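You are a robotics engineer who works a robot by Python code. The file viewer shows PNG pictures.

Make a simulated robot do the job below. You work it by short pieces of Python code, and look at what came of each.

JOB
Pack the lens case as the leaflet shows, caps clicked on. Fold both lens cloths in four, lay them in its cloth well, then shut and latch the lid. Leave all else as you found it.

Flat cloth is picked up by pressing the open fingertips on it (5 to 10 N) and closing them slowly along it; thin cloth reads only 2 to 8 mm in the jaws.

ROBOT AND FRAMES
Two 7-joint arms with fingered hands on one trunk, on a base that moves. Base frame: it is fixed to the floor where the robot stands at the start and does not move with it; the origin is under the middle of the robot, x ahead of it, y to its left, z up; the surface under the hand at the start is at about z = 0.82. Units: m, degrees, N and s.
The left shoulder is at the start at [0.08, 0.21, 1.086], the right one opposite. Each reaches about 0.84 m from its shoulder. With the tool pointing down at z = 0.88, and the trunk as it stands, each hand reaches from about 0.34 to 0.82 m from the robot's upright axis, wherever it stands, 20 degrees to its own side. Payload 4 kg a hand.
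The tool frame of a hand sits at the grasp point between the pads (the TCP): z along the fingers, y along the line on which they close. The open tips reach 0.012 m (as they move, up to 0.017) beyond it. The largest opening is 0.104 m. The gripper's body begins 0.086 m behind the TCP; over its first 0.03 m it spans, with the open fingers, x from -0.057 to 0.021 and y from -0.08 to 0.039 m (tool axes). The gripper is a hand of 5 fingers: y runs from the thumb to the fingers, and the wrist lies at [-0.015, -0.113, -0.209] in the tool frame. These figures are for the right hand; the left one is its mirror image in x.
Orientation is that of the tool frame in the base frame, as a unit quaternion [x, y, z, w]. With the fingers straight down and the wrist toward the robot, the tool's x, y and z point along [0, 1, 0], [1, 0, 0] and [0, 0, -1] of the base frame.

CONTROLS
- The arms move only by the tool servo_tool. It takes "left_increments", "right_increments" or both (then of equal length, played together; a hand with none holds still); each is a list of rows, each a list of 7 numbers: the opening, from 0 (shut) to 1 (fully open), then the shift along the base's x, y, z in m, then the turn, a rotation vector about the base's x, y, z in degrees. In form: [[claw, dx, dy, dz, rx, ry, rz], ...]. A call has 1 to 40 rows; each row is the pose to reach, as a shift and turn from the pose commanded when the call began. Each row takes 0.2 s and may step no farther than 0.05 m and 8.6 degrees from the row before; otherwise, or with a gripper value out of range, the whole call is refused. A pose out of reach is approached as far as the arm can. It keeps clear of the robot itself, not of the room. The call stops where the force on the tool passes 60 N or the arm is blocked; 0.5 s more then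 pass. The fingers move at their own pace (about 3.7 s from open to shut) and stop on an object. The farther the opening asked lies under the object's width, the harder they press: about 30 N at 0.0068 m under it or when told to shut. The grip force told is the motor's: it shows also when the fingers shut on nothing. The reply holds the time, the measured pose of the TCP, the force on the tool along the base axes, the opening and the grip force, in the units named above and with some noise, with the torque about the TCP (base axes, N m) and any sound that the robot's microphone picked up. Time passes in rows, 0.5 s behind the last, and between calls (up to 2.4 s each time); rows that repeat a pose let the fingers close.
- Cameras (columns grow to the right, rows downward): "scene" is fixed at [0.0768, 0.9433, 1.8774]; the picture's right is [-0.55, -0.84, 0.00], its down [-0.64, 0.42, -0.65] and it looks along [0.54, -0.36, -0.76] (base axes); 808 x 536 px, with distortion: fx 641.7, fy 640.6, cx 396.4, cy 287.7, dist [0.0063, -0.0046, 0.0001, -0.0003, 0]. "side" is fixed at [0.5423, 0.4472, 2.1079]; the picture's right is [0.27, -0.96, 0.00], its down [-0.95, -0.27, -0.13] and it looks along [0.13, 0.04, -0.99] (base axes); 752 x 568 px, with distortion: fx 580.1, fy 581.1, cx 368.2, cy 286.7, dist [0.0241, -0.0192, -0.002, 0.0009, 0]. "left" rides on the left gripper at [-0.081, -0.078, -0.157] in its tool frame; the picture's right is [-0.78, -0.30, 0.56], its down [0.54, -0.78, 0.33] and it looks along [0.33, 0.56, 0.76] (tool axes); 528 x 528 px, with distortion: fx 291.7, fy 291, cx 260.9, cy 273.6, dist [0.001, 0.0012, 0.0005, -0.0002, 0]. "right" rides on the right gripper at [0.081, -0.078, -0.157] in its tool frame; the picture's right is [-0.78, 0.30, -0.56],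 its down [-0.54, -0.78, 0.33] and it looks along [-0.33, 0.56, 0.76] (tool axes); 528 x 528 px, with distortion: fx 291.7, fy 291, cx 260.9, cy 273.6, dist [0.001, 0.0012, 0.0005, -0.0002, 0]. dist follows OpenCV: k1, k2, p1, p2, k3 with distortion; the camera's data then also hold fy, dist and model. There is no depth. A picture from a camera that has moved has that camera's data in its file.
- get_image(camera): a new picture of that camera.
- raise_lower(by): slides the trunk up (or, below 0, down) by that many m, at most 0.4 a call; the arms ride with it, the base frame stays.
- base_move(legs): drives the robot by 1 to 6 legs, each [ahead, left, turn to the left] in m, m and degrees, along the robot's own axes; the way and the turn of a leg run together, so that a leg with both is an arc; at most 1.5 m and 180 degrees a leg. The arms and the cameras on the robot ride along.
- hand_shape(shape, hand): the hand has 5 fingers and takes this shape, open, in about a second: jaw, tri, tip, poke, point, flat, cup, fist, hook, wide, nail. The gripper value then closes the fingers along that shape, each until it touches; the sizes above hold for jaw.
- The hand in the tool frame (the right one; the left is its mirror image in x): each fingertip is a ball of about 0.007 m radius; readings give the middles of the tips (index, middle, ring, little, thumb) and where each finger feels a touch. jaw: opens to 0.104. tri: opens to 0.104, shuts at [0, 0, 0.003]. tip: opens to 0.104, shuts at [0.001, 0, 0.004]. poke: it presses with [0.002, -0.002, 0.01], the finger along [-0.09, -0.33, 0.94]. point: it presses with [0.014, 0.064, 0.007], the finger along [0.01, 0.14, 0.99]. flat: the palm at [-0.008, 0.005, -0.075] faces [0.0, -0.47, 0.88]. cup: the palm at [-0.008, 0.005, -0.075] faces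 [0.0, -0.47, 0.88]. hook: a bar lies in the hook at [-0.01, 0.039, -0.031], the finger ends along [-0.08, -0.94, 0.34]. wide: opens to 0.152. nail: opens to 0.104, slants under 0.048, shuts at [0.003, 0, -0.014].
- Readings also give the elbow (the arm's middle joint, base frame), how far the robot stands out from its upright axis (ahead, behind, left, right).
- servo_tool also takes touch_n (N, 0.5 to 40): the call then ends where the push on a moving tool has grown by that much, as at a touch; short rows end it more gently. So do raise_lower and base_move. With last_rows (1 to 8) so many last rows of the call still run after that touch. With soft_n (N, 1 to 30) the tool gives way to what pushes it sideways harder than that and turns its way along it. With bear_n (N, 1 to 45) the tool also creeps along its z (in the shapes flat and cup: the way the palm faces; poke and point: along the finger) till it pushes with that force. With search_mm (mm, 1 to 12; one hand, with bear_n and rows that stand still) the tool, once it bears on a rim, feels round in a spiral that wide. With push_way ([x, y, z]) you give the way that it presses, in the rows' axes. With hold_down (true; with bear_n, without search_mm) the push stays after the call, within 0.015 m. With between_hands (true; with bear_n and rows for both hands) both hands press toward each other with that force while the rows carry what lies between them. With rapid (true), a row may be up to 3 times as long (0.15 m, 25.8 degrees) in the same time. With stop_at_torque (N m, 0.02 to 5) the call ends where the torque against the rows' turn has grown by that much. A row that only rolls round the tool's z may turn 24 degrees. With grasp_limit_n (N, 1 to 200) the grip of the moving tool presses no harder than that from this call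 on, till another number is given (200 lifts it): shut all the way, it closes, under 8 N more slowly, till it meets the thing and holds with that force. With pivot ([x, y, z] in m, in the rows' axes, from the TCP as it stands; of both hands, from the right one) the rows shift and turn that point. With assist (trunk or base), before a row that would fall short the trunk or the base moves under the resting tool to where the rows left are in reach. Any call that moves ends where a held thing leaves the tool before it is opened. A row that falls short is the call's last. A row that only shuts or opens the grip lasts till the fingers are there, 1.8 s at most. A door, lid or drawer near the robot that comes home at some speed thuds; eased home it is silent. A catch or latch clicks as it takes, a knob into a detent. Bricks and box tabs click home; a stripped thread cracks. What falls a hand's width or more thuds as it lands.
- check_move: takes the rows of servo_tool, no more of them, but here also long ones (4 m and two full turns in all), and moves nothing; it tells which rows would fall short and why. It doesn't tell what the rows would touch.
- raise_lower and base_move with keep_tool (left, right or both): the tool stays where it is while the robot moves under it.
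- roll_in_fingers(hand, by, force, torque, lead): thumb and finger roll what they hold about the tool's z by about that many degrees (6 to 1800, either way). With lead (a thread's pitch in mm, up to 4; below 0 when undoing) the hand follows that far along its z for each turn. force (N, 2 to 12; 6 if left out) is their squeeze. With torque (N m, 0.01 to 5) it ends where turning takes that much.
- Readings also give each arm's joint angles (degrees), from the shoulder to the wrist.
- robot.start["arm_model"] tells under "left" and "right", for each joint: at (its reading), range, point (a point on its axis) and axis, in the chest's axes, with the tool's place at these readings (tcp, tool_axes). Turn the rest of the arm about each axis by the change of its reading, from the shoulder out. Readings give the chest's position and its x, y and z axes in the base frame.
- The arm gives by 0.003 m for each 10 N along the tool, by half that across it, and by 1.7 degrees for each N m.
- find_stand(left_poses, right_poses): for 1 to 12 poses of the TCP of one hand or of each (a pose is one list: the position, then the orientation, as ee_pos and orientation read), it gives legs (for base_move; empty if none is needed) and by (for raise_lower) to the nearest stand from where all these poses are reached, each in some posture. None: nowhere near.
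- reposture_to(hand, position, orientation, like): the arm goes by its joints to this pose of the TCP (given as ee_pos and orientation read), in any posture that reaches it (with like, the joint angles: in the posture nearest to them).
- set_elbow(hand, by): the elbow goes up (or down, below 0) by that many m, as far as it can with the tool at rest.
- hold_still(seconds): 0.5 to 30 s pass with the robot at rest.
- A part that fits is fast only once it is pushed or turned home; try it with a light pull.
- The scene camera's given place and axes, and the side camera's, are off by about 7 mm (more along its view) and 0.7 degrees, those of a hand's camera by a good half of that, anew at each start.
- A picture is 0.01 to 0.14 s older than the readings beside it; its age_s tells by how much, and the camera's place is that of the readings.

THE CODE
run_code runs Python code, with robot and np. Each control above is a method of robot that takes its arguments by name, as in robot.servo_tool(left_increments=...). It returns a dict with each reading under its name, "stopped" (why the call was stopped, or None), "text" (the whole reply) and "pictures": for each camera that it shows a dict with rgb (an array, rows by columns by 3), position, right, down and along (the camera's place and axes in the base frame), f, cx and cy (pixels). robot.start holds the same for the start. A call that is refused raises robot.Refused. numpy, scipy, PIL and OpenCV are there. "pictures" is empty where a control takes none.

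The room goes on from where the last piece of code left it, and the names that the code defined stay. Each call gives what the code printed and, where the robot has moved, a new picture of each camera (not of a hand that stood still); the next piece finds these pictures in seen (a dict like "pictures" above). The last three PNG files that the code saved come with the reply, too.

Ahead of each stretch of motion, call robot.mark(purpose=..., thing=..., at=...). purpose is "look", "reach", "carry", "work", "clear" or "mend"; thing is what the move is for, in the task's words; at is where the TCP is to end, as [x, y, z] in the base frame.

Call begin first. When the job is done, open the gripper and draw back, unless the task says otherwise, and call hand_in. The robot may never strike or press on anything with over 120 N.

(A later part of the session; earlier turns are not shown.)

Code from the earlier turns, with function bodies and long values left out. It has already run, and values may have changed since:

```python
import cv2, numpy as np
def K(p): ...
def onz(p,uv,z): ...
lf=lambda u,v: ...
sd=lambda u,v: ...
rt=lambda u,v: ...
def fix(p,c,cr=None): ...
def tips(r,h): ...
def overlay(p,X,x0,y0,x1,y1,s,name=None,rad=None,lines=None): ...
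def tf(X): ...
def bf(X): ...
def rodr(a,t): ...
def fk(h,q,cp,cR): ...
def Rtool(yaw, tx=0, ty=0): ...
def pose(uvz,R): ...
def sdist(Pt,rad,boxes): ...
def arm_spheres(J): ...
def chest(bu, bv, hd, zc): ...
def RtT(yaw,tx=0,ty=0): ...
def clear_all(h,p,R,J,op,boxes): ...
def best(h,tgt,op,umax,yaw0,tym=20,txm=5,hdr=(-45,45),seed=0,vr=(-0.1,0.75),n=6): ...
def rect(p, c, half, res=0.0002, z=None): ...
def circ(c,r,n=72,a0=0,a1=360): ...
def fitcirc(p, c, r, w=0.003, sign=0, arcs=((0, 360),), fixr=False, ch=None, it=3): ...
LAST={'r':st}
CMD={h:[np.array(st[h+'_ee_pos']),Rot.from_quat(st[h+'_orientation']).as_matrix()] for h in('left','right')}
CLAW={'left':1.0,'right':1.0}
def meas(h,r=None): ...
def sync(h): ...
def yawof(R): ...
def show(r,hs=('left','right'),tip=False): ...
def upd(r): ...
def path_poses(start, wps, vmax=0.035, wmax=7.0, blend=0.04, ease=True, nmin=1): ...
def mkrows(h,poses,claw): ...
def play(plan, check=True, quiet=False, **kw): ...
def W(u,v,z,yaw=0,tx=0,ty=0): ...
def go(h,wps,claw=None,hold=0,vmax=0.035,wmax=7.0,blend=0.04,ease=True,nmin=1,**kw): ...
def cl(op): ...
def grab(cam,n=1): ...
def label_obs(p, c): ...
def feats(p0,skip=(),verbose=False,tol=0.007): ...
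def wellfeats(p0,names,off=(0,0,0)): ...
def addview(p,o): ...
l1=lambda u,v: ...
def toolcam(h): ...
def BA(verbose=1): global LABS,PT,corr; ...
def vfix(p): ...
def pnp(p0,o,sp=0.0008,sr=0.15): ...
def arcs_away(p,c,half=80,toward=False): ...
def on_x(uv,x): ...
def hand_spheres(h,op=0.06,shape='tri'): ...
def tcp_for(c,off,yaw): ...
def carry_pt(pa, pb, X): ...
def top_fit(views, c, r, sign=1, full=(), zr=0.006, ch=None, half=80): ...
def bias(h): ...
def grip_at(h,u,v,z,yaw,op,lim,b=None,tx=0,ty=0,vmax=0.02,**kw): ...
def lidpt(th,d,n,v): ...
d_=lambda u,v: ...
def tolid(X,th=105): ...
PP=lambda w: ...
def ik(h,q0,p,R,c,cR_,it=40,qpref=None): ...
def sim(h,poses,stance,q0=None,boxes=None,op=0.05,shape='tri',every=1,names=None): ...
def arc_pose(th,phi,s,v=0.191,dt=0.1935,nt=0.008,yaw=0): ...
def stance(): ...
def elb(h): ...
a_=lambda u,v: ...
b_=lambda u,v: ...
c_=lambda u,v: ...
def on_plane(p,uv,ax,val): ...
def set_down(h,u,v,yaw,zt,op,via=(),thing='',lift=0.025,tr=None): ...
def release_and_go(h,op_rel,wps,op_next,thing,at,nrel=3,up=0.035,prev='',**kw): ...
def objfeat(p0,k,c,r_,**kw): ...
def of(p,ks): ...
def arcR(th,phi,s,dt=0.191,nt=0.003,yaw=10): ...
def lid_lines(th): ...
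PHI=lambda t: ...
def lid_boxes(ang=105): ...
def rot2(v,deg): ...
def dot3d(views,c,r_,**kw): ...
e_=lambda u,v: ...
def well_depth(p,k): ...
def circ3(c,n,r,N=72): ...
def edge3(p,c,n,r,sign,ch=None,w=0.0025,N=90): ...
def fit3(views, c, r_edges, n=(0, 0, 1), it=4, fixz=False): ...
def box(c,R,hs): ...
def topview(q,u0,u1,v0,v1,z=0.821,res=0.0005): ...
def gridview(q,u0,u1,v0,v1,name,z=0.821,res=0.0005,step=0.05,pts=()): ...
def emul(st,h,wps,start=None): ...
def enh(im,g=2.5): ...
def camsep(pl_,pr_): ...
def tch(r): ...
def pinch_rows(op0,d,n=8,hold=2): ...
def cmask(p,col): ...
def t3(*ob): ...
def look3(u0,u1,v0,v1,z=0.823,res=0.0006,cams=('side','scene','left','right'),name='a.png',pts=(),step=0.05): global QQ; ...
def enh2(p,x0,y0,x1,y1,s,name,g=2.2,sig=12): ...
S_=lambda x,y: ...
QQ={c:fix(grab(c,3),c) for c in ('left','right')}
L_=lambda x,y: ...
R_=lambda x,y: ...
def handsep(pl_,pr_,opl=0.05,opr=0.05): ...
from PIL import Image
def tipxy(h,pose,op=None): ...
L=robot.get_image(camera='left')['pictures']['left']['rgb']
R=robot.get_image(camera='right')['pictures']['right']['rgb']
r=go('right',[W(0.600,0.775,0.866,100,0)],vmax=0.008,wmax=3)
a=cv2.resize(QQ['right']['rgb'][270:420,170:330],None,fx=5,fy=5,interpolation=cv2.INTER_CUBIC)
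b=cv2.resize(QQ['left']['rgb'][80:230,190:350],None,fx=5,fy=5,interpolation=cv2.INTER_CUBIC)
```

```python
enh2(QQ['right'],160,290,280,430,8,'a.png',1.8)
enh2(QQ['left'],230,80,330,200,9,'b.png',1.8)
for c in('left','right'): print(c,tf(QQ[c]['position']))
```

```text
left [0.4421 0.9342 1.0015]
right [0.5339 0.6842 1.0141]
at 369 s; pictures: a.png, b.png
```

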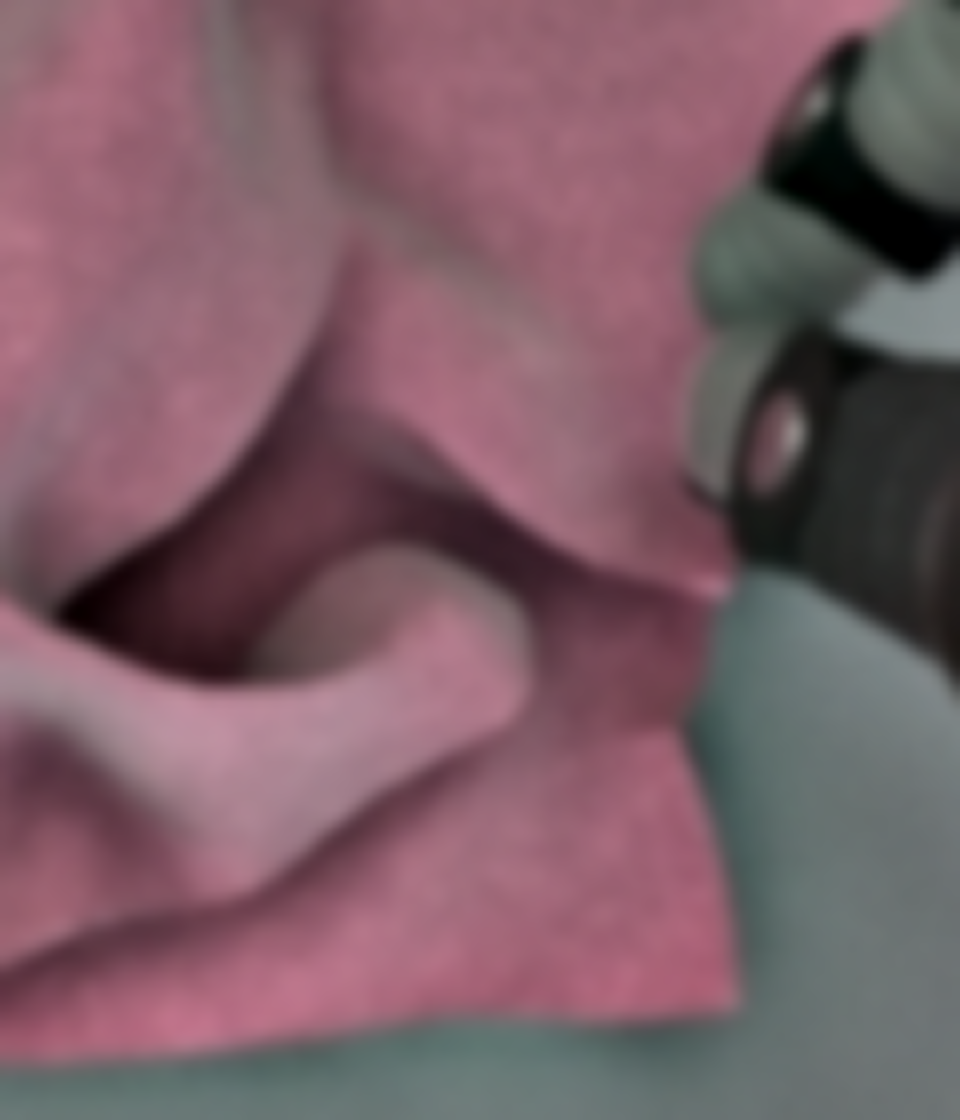

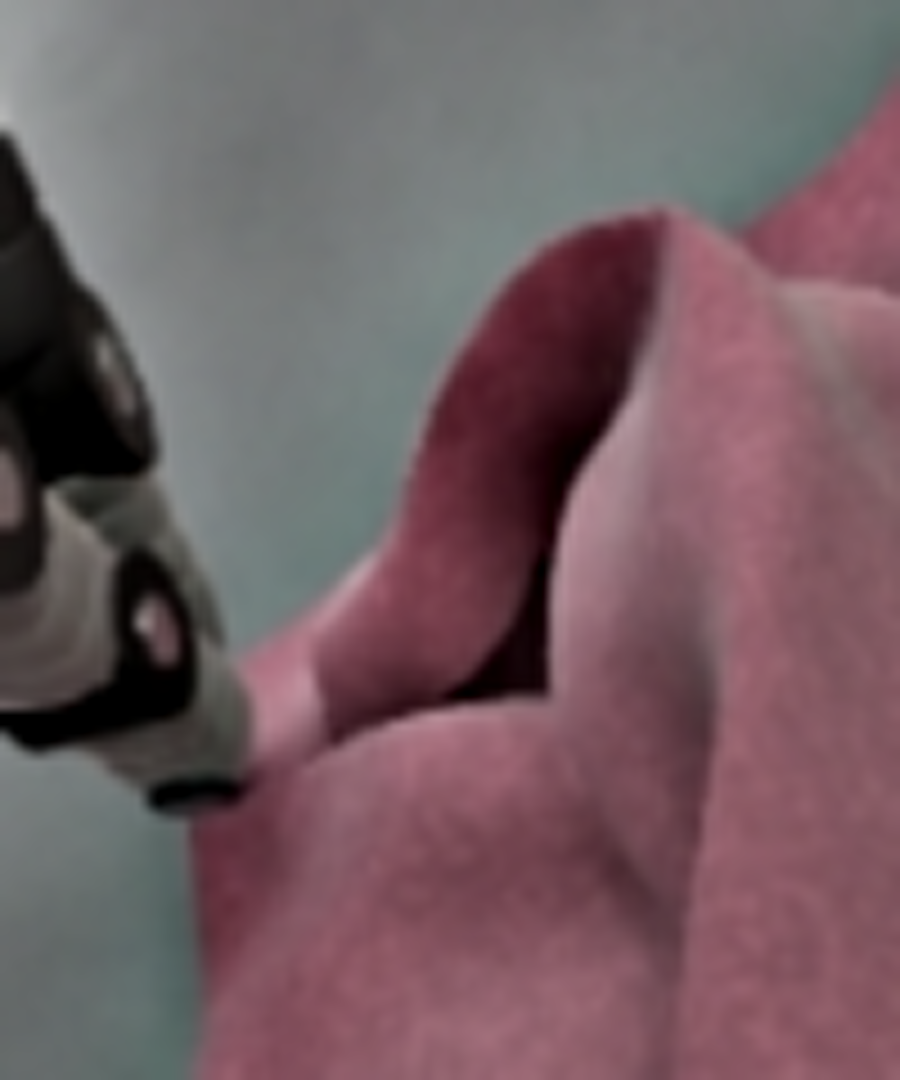

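```python
qr,ql=QQ['right'],QQ['left']
t3((qr,(251.9,363.1)),(ql,(251.1,170.6)))
t3((qr,(223.8,366.3)),(ql,(264.7,153.3)))
t3((qr,(226,376)),(ql,(268,146)))
t3((qr,(221,356)),(ql,(268,162)))
for uv in [(252.5,415.5),(245.5,381),(200,419),(160,423)]: print(uv,tf(onz(qr,np.array(uv),0.821)))
```

```text
[0.618  0.763  0.8307] [[-1.5, -0.2], [-1.1, 0.1]]
[0.6018 0.7489 0.8329] [[1.0, 0.2], [0.7, -0.1]]
[0.6024 0.7426 0.8348] [[-4.1, -0.8], [-2.8, 0.5]]
[0.5989 0.7555 0.8278] [[2.0, 0.3], [1.4, -0.3]]
(252.5, 415.5) [0.6427 0.738  0.821 ]
(245.5, 381) [0.6257 0.7542 0.821 ]
(200, 419) [0.6096 0.717  0.821 ]
(160, 423) [0.589 0.703 0.821]
at 369 s; pictures: none, as the robot has not moved
```

```python
robot.mark(purpose='mend',thing='pink lens cloth',at=[float(x) for x in bf([0.6095,0.7575,0.833])])
ps=path_poses(CMD['right'],[W(0.6095,0.7572,0.850,112,1.2)],vmax=0.008,wmax=4)
r=play({'right':(ps+[ps[-1]],cl(0.0165))})
print(np.round([tf(x) for x in tips(r,'right')[[0,4]]],4))
qr=fix(grab('right',3),'right'); enh2(qr,160,270,320,430,6,'a.png',1.5)
```

```text
t 370.6 stopped: None
  right uvz [0.6087 0.7574 0.8447] cmd [0.6095 0.7572 0.85  ] yaw 111.6 z [-0.001 -0.02  -1.   ] F [-0.1  0.2 -0.8] T [-0.03, 0.14, 0.2] open 0.0179 grip 0.0 q [2.7, 60.0, -63.6, 49.2, 85.9, -78.0, -76.2]
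  | right joints allow a turn about the tool's z of: [210.0, -40.0]
[[0.6025 0.7719 0.8398]
 [0.6147 0.7417 0.8427]]
at 371 s; pictures: scene, right, side, a.png
```

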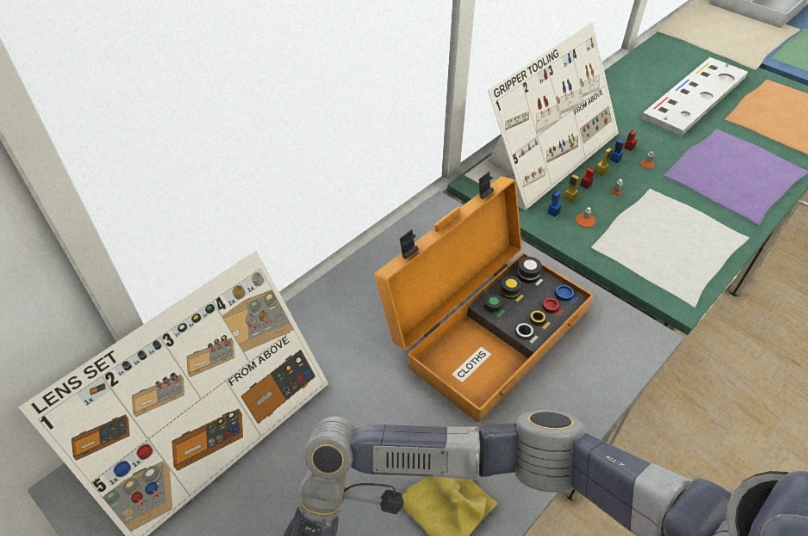

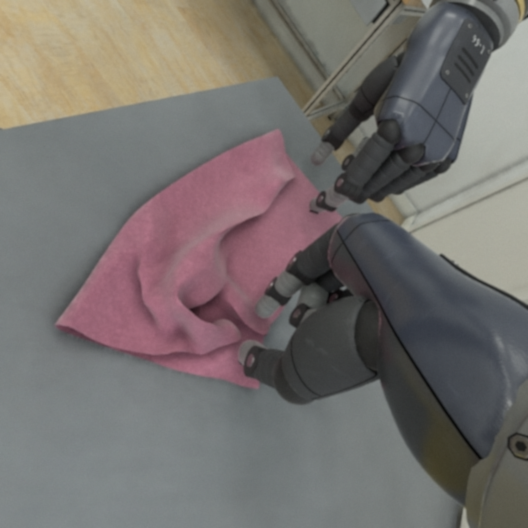

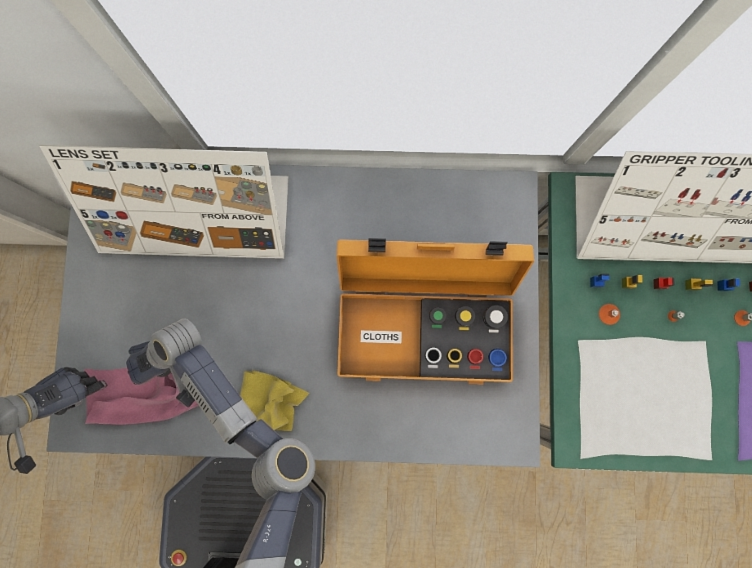

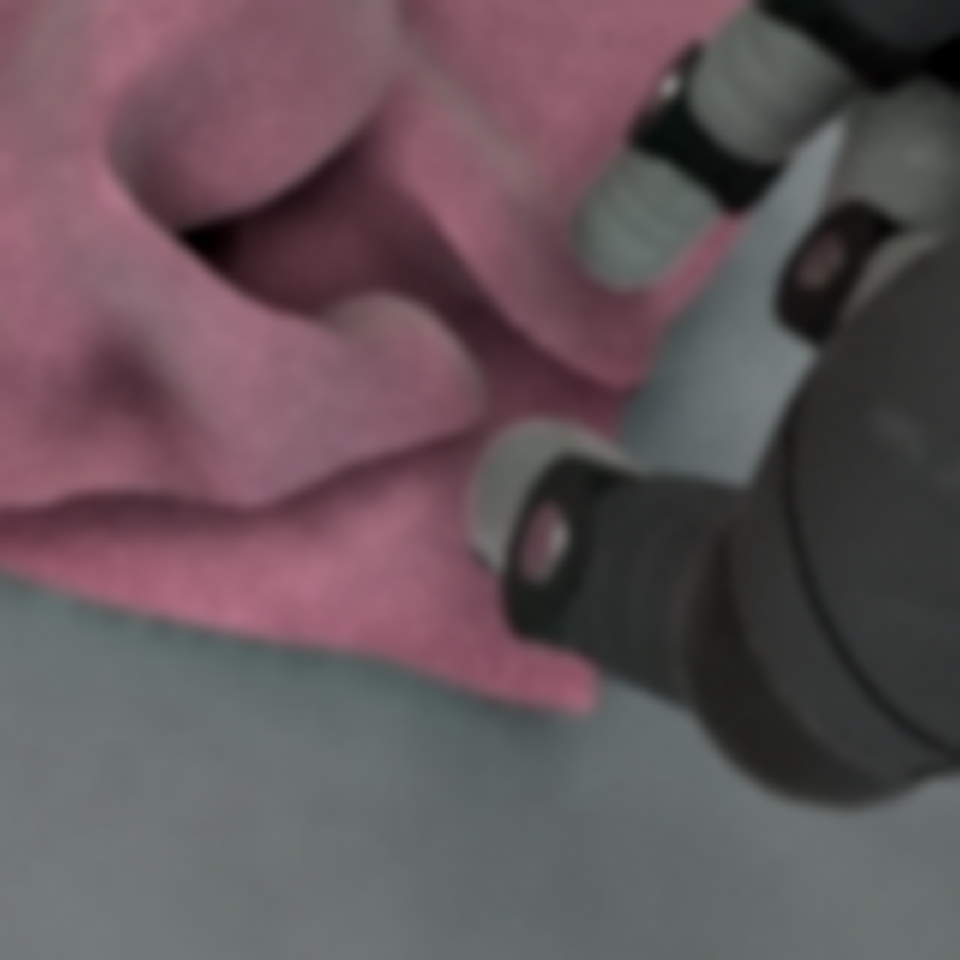

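```python
sync('right')
a=W(0.6095,0.7572,0.8375,112,-2); b=W(0.6095,0.7572,0.8335,112,-2)
r=play({'right':([a,b,b,b],None)},bear_n=5)
print(np.round([tf(x) for x in tips(r,'right')[[0,4]]],4)); tch(r)
z0=tf(CMD['right'][0])[2]
ps=[W(0.6095,0.7572,z0,112-k*0.8,tx) for k,tx in enumerate([-2,-1.8,-1.4,-0.8,-0.2,0.4,0.8,0.8])]
r=play({'right':(ps,cl(0.05))},bear_n=5)
print(np.round([tf(x) for x in tips(r,'right')[[0,4]]],4)); tch(r)
look3(0.44,0.68,0.66,1.0,z=0.821,res=0.0004,cams=('left','right'),name='a.png',step=0.02)
enh2(QQ['right'],160,250,330,440,5,'b.png',1.5)
```

```text
t 371.9 stopped: None
  right uvz [0.6105 0.7568 0.8329] cmd [0.6105 0.7568 0.8329] yaw 111.9 z [-0.004  0.028 -1.   ] F [-0.2 -1.   5.7] T [-0.09, -0.06, 0.03] open 0.0148 grip 0.1 q [2.9, 58.3, -62.2, 47.1, 87.0, -76.9, -80.5]
  | left_mean force: [-0.71, 0.08, -0.94]
  | right_mean force: [-0.01, -1.4, 7.37]
  | right joints allow a turn about the tool's z of: [210.0, -30.0]
[[0.6049 0.7706 0.8282]
 [0.6159 0.7426 0.8299]]
right_touch: [-, -, -, -, [0.0042, -0.0199, 0.0127]]
t 374.0 stopped: None
  right uvz [0.6099 0.7583 0.8313] cmd [0.6099 0.7583 0.8313] yaw 106.7 z [ 0.    -0.006 -1.   ] F [ 0.8 -0.2  5.9] T [0.02, 0.05, 0.03] open 0.0251 grip 1.0 q [3.9, 57.3, -63.2, 50.6, 83.7, -74.3, -73.0]
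  | right joints allow a turn about the tool's z of: [200.0, -40.0]
[[0.6049 0.7711 0.8287]
 [0.6156 0.7403 0.829 ]]
right_touch: [[0.0035, 0.015, 0.0104], -, -, -, -]
at 374 s; pictures: scene, right, side, a.png, b.png
```

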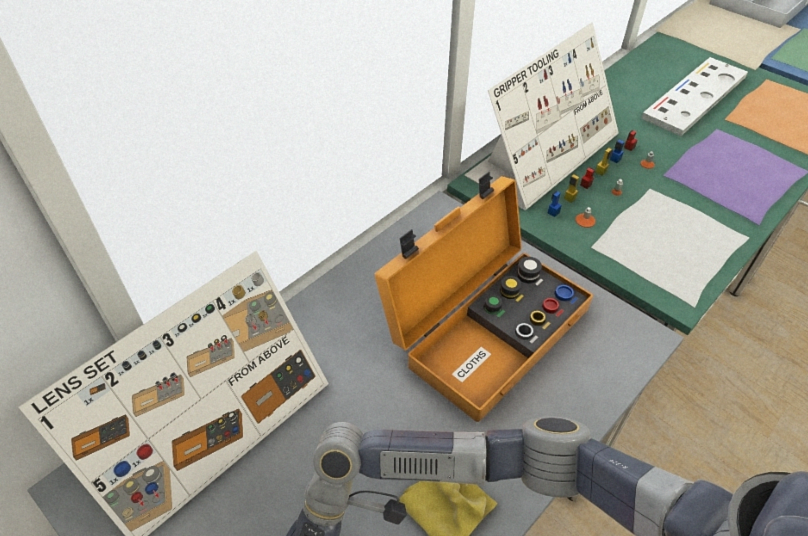

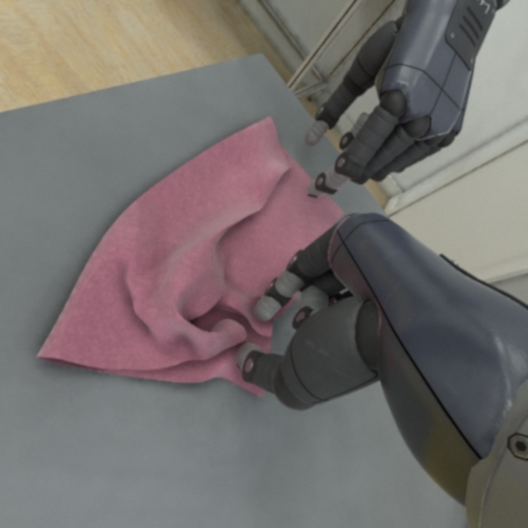

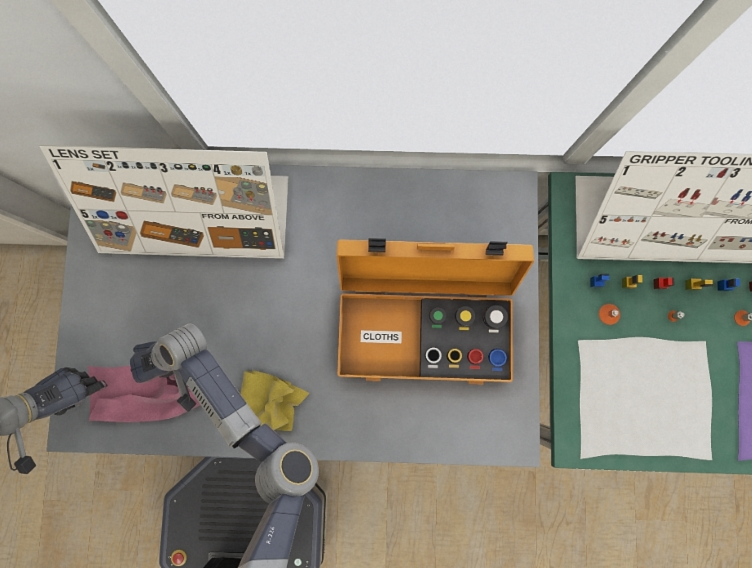

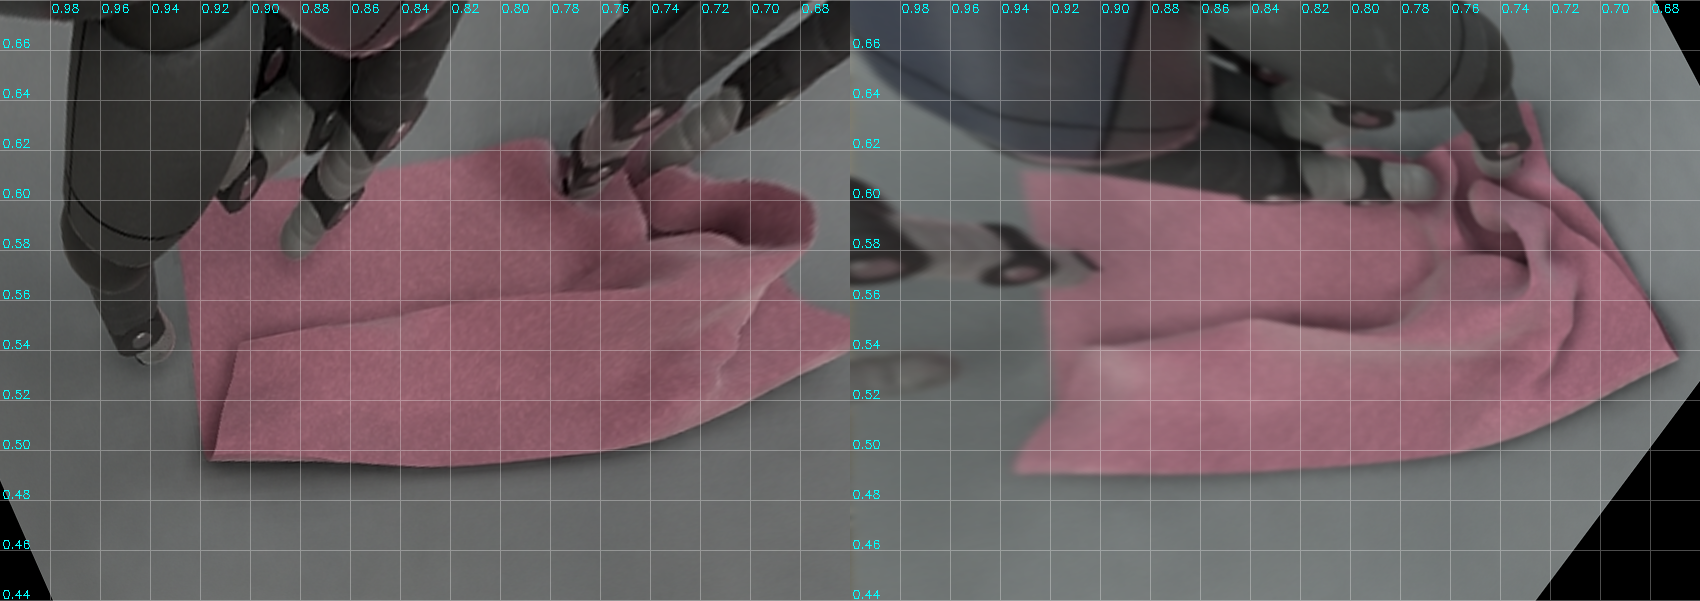

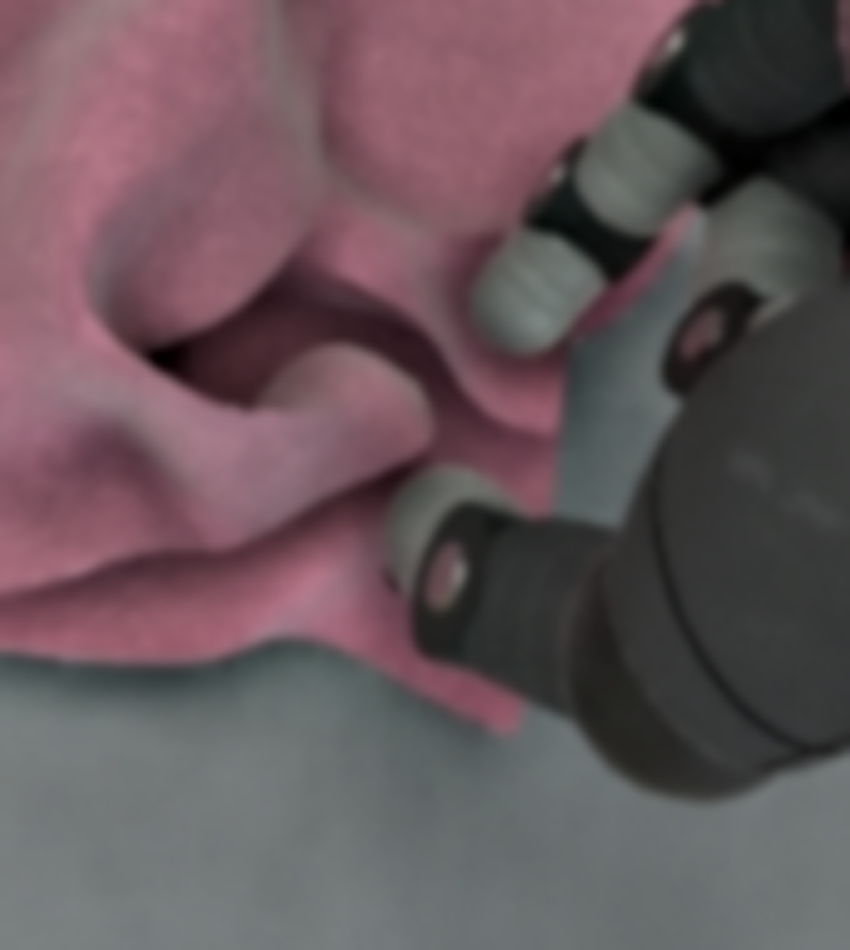

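```python
def pose_thumb(h,uvz,yaw,tx,op):
    R=Rtool(yaw,tx,0); t=np.array([0,-(op/2+0.0078),0.0024])
    return (bf(uvz)-R@t,R)
PT_=pose_thumb('right',[0.6156,0.7400,0.8293],100,-10,0.05)
print(tf(PT_[0]))
ps=path_poses(CMD['right'],[PT_],vmax=0.006,wmax=4)
print(len(ps))
r=play({'right':(ps+[ps[-1]],cl(0.05))},bear_n=5,hold_down=True)
print(np.round([tf(x) for x in tips(r,'right')[[0,4]]],4)); tch(r)
look3(0.44,0.68,0.66,1.0,z=0.821,res=0.0004,cams=('left','right'),name='a.png',step=0.02,pts=[(0.561,0.909),(0.600,0.868)])
enh2(QQ['right'],160,250,330,440,5,'b.png',1.5)
```

```text
[0.6101 0.7714 0.8374]
5
t 375.7 stopped: None
  right uvz [0.6096 0.7726 0.8375] cmd [0.6096 0.7726 0.8375] yaw 99.9 z [-0.028  0.163 -0.986] F [-0.1  1.6  6.2] T [0.1, 0.12, -0.02] open 0.0524 grip 0.0 q [7.1, 52.3, -59.0, 53.6, 86.6, -69.6, -72.7]
  | right_still pressing with: 5
  | right joints allow a turn about the tool's z of: [210.0, -50.0]
[[0.6039 0.8045 0.8387]
 [0.6151 0.7387 0.8291]]
right_touch: [-, -, -, -, [0.0032, -0.0384, 0.0104]]
at 376 s; pictures: scene, right, side, a.png, b.png
```

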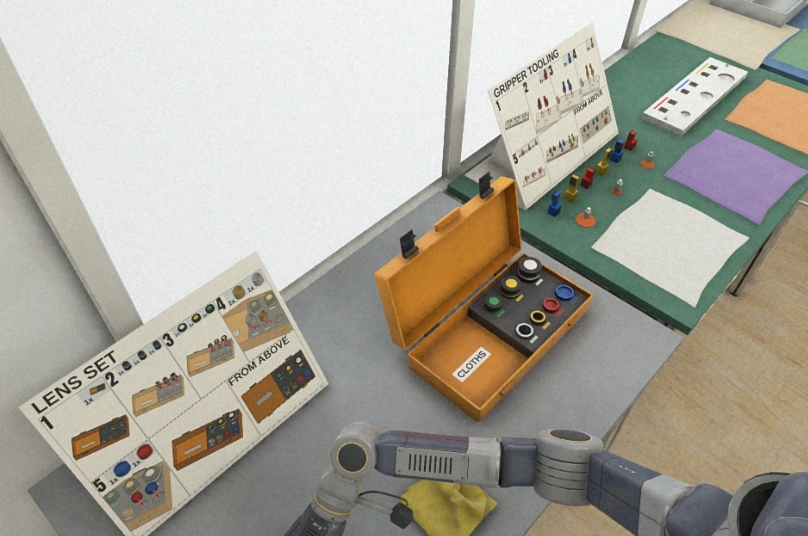

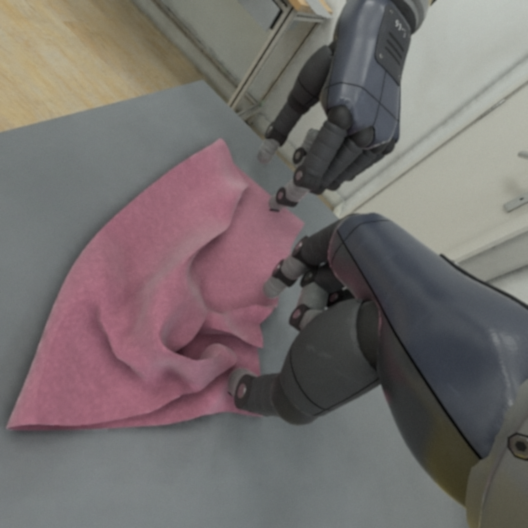

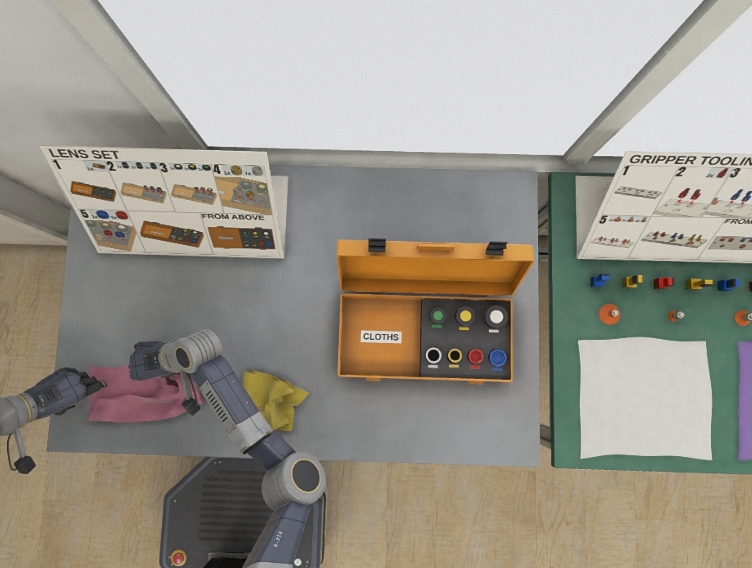

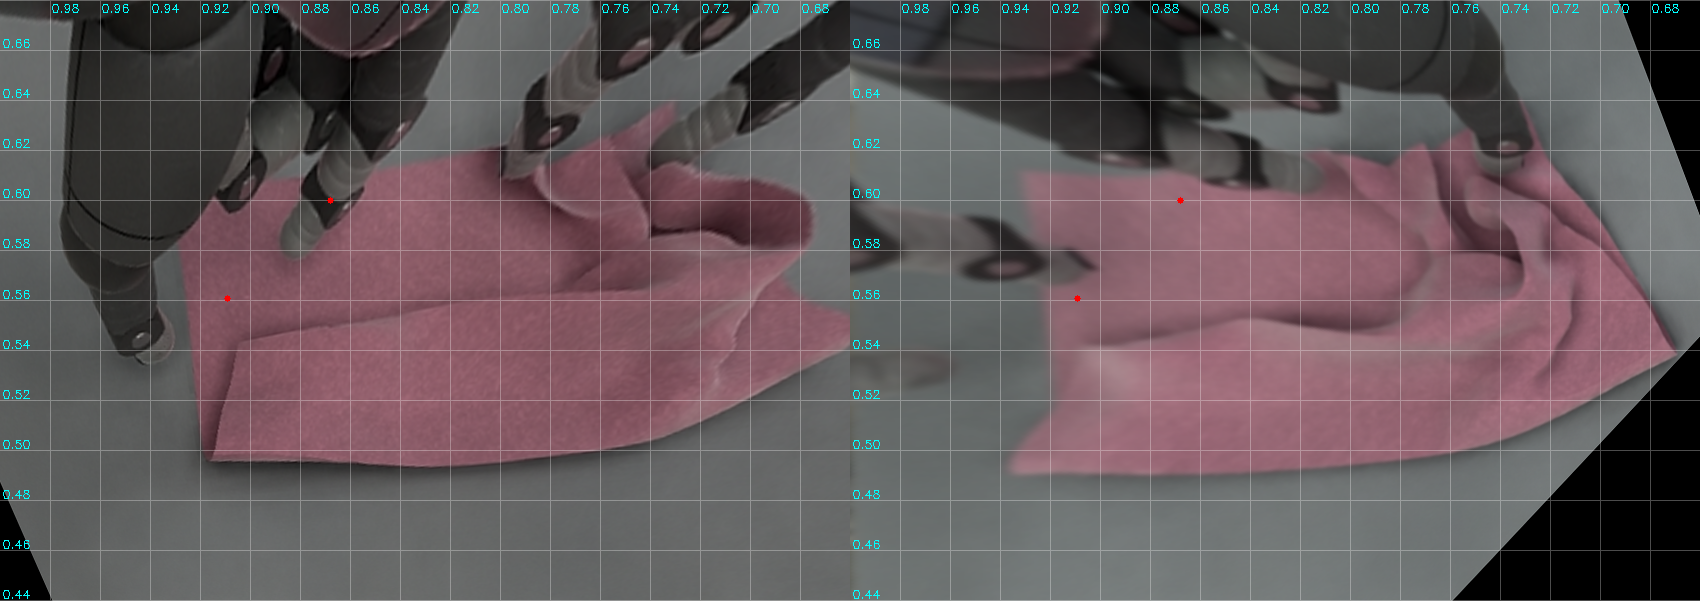

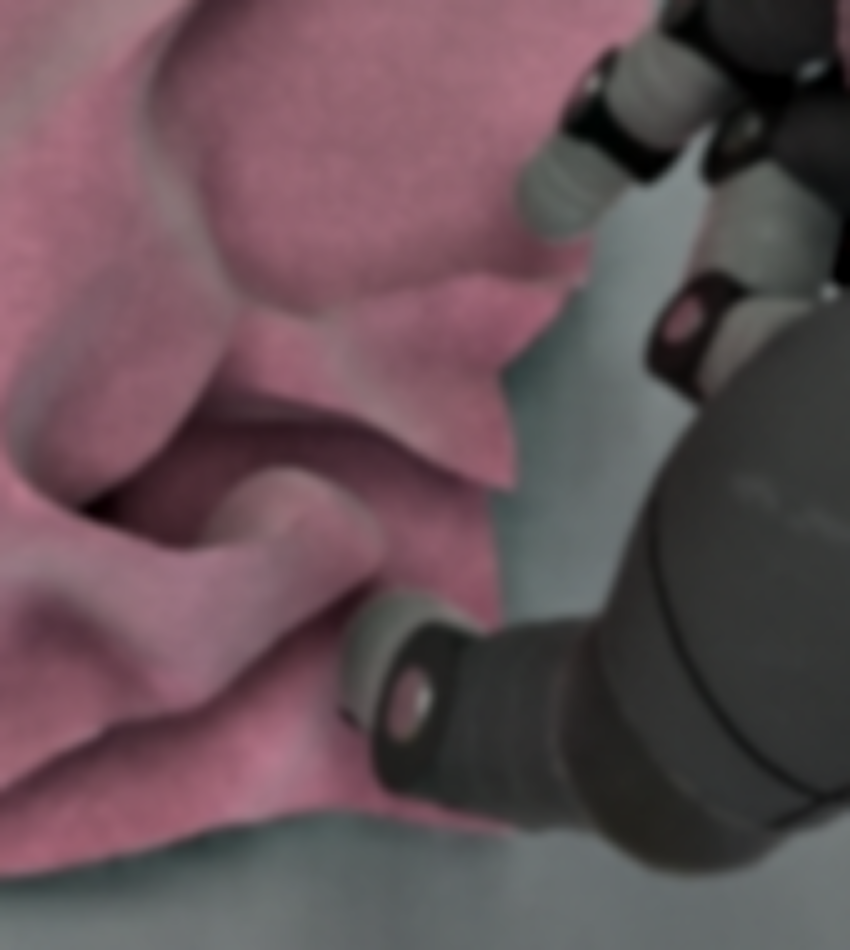

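```python
PLh=W(0.583,0.8848,0.8395,-54.5,0.6); PLc=W(0.583,0.8848,0.8335,-54.5,0.6)
pl=path_poses(CMD['left'],[PLh],vmax=0.015,wmax=4)
print(handsep(pl,[tuple(CMD['right'])]),camsep(pl,[tuple(CMD['right'])]))
robot.mark(purpose='mend',thing='pink lens cloth',at=[float(x) for x in PLc[0]])
r=play({'left':(pl,cl(0.046))})
print(np.round([tf(x) for x in tips(r,'left')[[0,4]]],4))
r=play({'left':([PLc]*5,None)},bear_n=7.5)
print(np.round([tf(x) for x in tips(r,'left')[[0,4]]],4)); print([l for l in r['text'].split('\n') if 'touch' in l])
look3(0.44,0.68,0.66,1.0,z=0.821,res=0.0004,cams=('left','right'),name='a.png',step=0.02,pts=[tf(x)[:2] for x in tips(r,'left')[[0,4]]])
```

```text
0.018224575328235057 0.26937303068596224
t 377.1 stopped: None
  left uvz [0.582  0.8853 0.8384] cmd [0.583  0.8848 0.8395] yaw -54.5 z [-0.011  0.006 -1.   ] F [-0.5  1.2 -0.4] T [-0.15, -0.21, -0.06] open 0.0464 grip 0.1 q [65.3, 61.7, -98.9, 93.0, 78.3, -50.7, -29.5]
  | right_still pressing with: 5
  | left joints allow a turn about the tool's z of: [150.0, -120.0]
[[0.5997 0.8606 0.8345]
 [0.5641 0.9115 0.8365]]
t 378.5 stopped: None
  left uvz [0.582  0.8839 0.8319] cmd [0.582  0.8839 0.8319] yaw -54.3 z [-0.002 -0.    -1.   ] F [-1.8  1.2  7.6] T [-0.16, -0.25, -0.18] open 0.0445 grip 0.1 q [65.5, 60.5, -99.3, 92.3, 77.9, -49.8, -30.6]
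  | left_mean force: [-1.8, 0.62, 9.37]
  | right_mean force: [-0.56, 0.52, 5.27]
  | right_still pressing with: 5
  | left joints allow a turn about the tool's z of: [150.0, -120.0]
[[0.5988 0.8606 0.8276]
 [0.5641 0.9101 0.8296]]
['left_touch: [[-0.003, 0.0319, 0.0136], -, -, -, -]', 'right_touch: [-, -, -, -, [0.0043, -0.0391, 0.012]]']
at 379 s; pictures: scene, left, side, a.png
```

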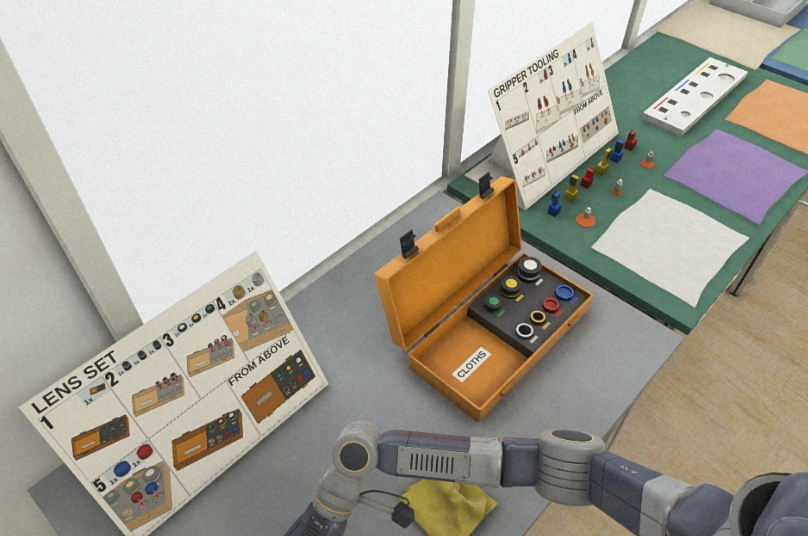

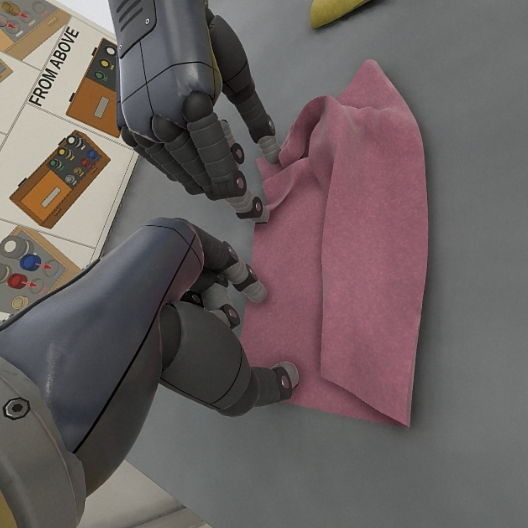

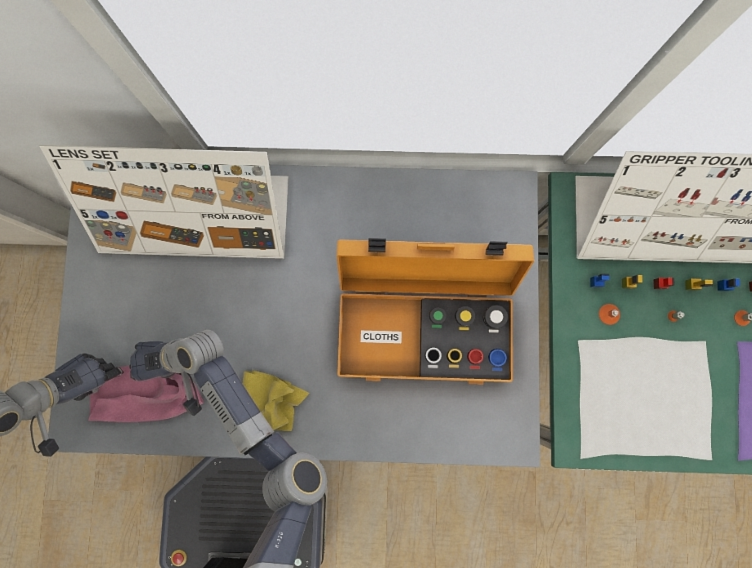

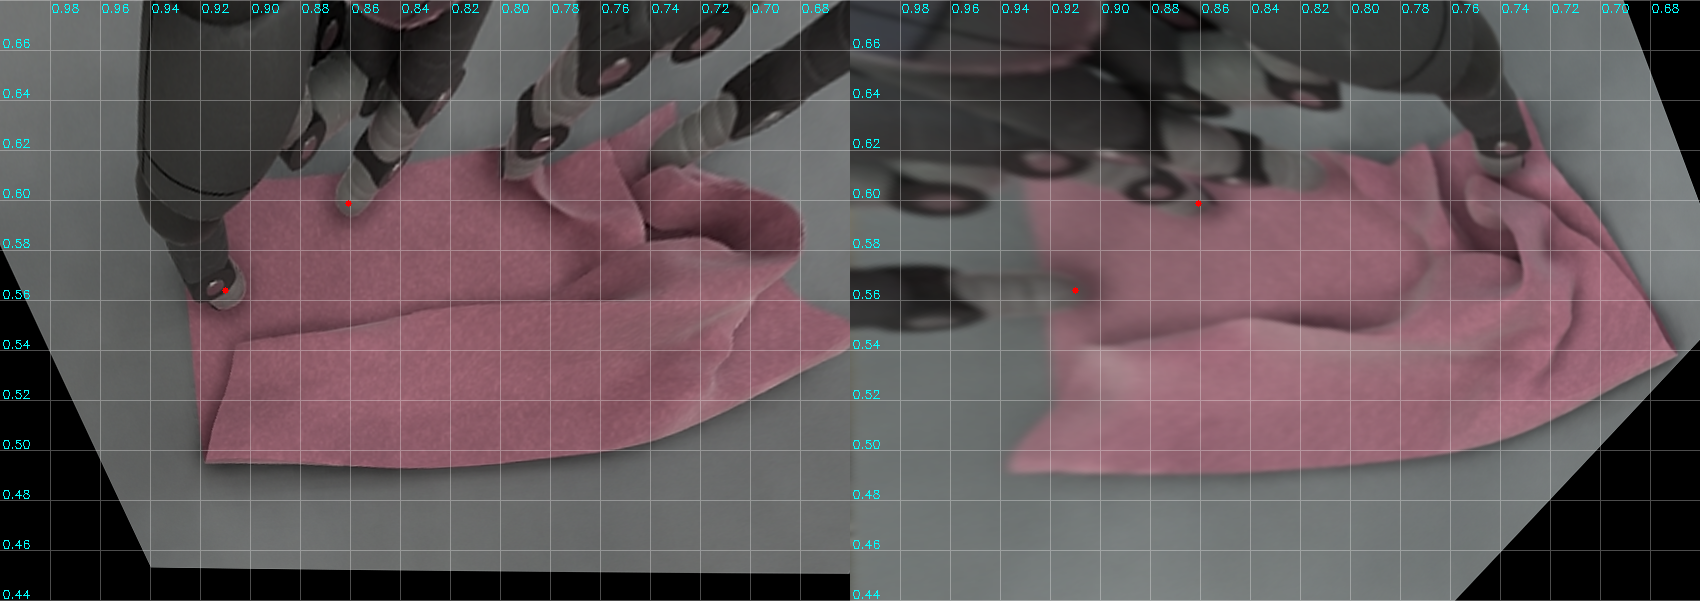

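```python
r=upd(robot.servo_tool(left_increments=[[0]*7]*3,bear_n=7,grasp_limit_n=13)); CLAW['left']=0; sync('left'); show(r,['left'])
print(np.round([tf(x) for x in tips(r,'left')[[0,4]]],4)); print([l for l in r['text'].split('\n') if 'touch' in l])
look3(0.44,0.68,0.66,1.0,z=0.821,res=0.0004,cams=('left','right'),name='a.png',step=0.02)
enh2(QQ['left'],200,270,340,420,6,'b.png',1.5)
```

```text
t 381.6 stopped: None
  left uvz [0.5821 0.8838 0.832 ] cmd [0.5821 0.8838 0.832 ] yaw -54.3 z [-0.007  0.005 -1.   ] F [-1.9 -1.   7.3] T [0.3, -0.21, 0.08] open 0.0 grip 13.5 q [65.2, 60.7, -99.2, 92.2, 77.7, -50.2, -30.1]
  | left_mean force: [-1.23, -1.3, 6.93]
  | right_mean force: [-0.57, -0.04, 5.98]
  | right_still pressing with: 5
  | left joints allow a turn about the tool's z of: [150.0, -120.0]
[[0.5843 0.8787 0.828 ]
 [0.5777 0.8919 0.8296]]
['right_touch: [-, -, -, -, [0.0036, -0.0363, 0.0116]]']
at 382 s; pictures: scene, left, side, a.png, b.png
```

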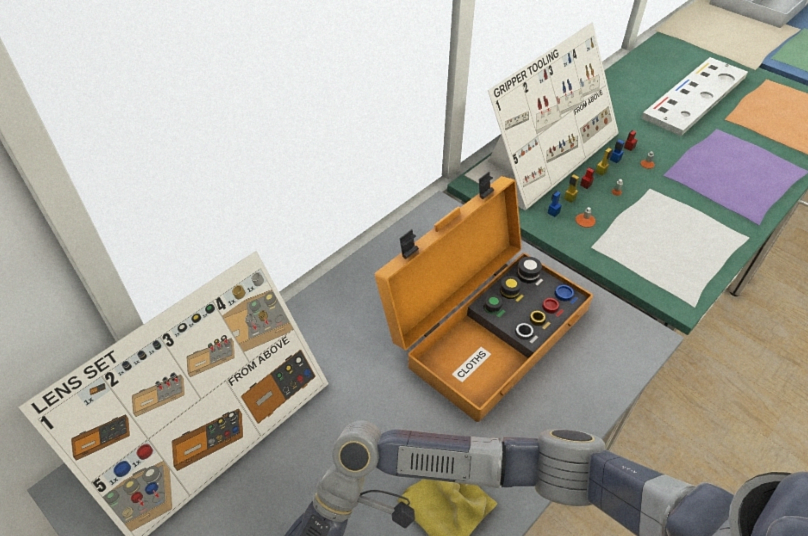

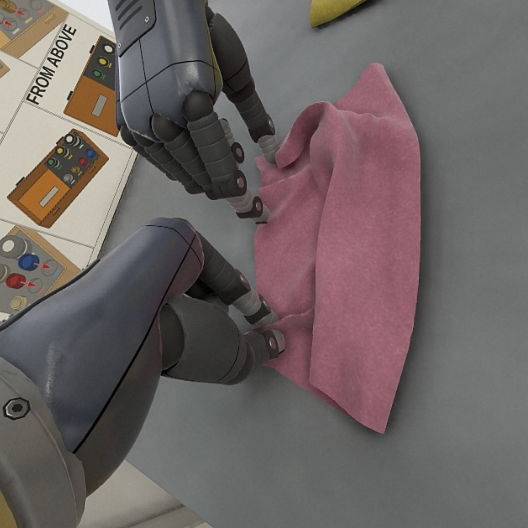

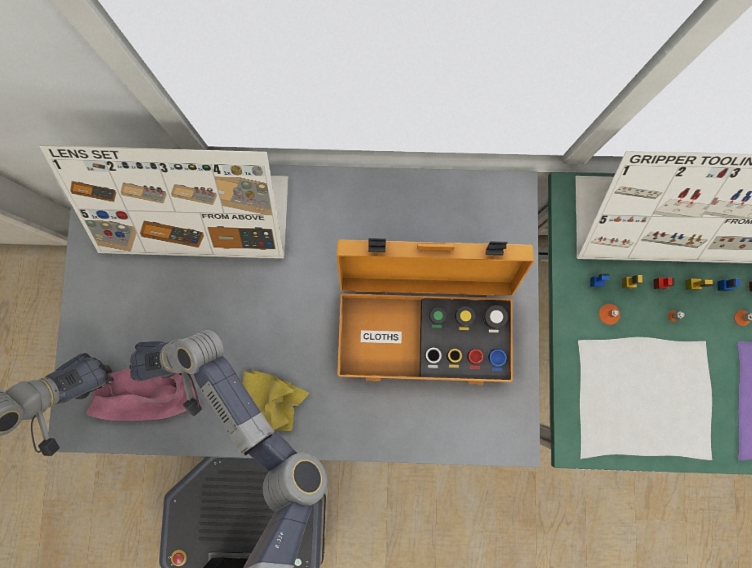

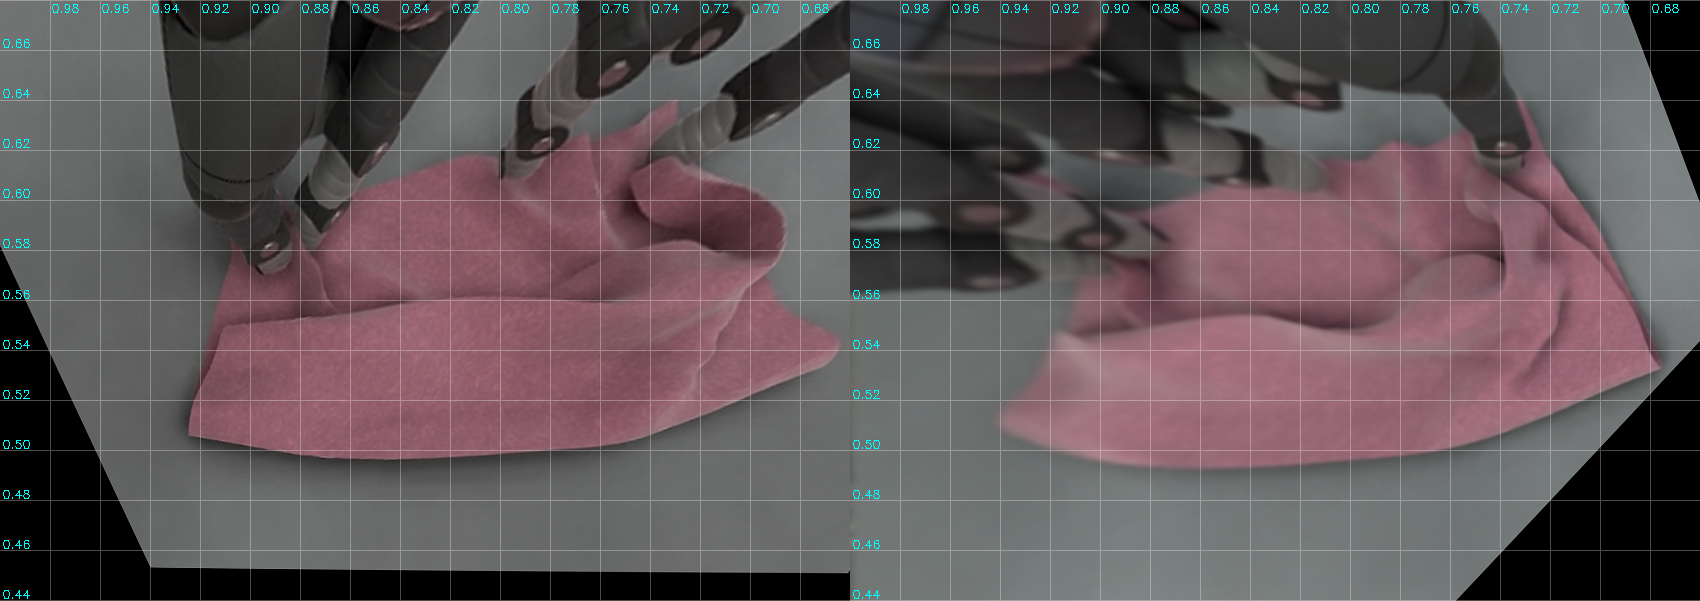

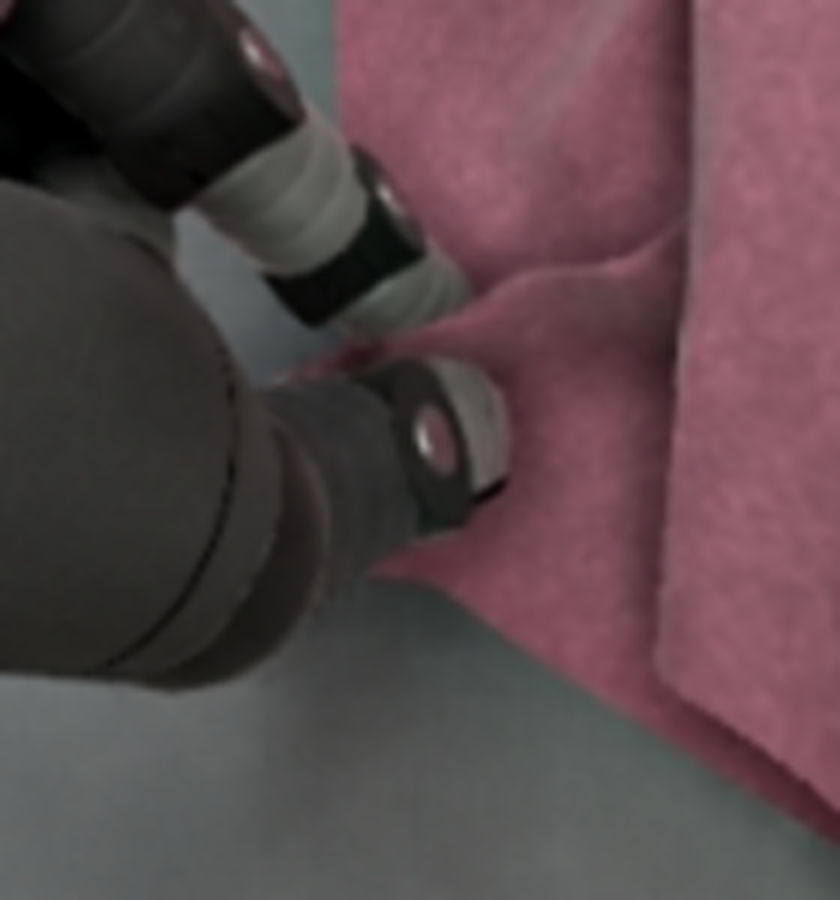

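```python
r=go('left',[W(0.592,0.901,0.839,-57,0)],vmax=0.006,wmax=3,hold=1)
print([l for l in r['text'].split('\n') if 'touch' in l or 'mean' in l]); show(r,['right'])
look3(0.44,0.68,0.66,1.0,z=0.821,res=0.0004,cams=('left','right'),name='a.png',step=0.02)
enh2(QQ['right'],160,250,330,440,5,'b.png',1.5)
```

```text
t 386.7 stopped: None
  left uvz [0.5916 0.9019 0.8352] cmd [0.592 0.901 0.839] yaw -57.0 z [-0.002 -0.    -1.   ] F [-0.3 -0.7 -0.3] T [0.07, -0.36, 0.07] open 0.0 grip 13.2 q [65.5, 61.2, -96.8, 88.6, 83.6, -52.4, -39.0]
  | right_still pressing with: 5
  | left joints allow a turn about the tool's z of: [140.0, -130.0]
['right_touch: [-, -, -, -, [0.0051, -0.0367, 0.0119]]']
t 386.7 stopped: None
  right uvz [0.6108 0.7702 0.8378] cmd [0.6096 0.7726 0.8375] yaw 99.9 z [-0.024  0.166 -0.986] F [-1.8  0.   4.1] T [-0.05, -0.07, -0.06] open 0.0505 grip 0.0 q [7.5, 52.0, -58.7, 54.1, 86.3, -69.8, -72.9]
  | right_still pressing with: 5
  | left joints allow a turn about the tool's z of: [140.0, -130.0]
at 387 s; pictures: scene, left, side, a.png, b.png
```

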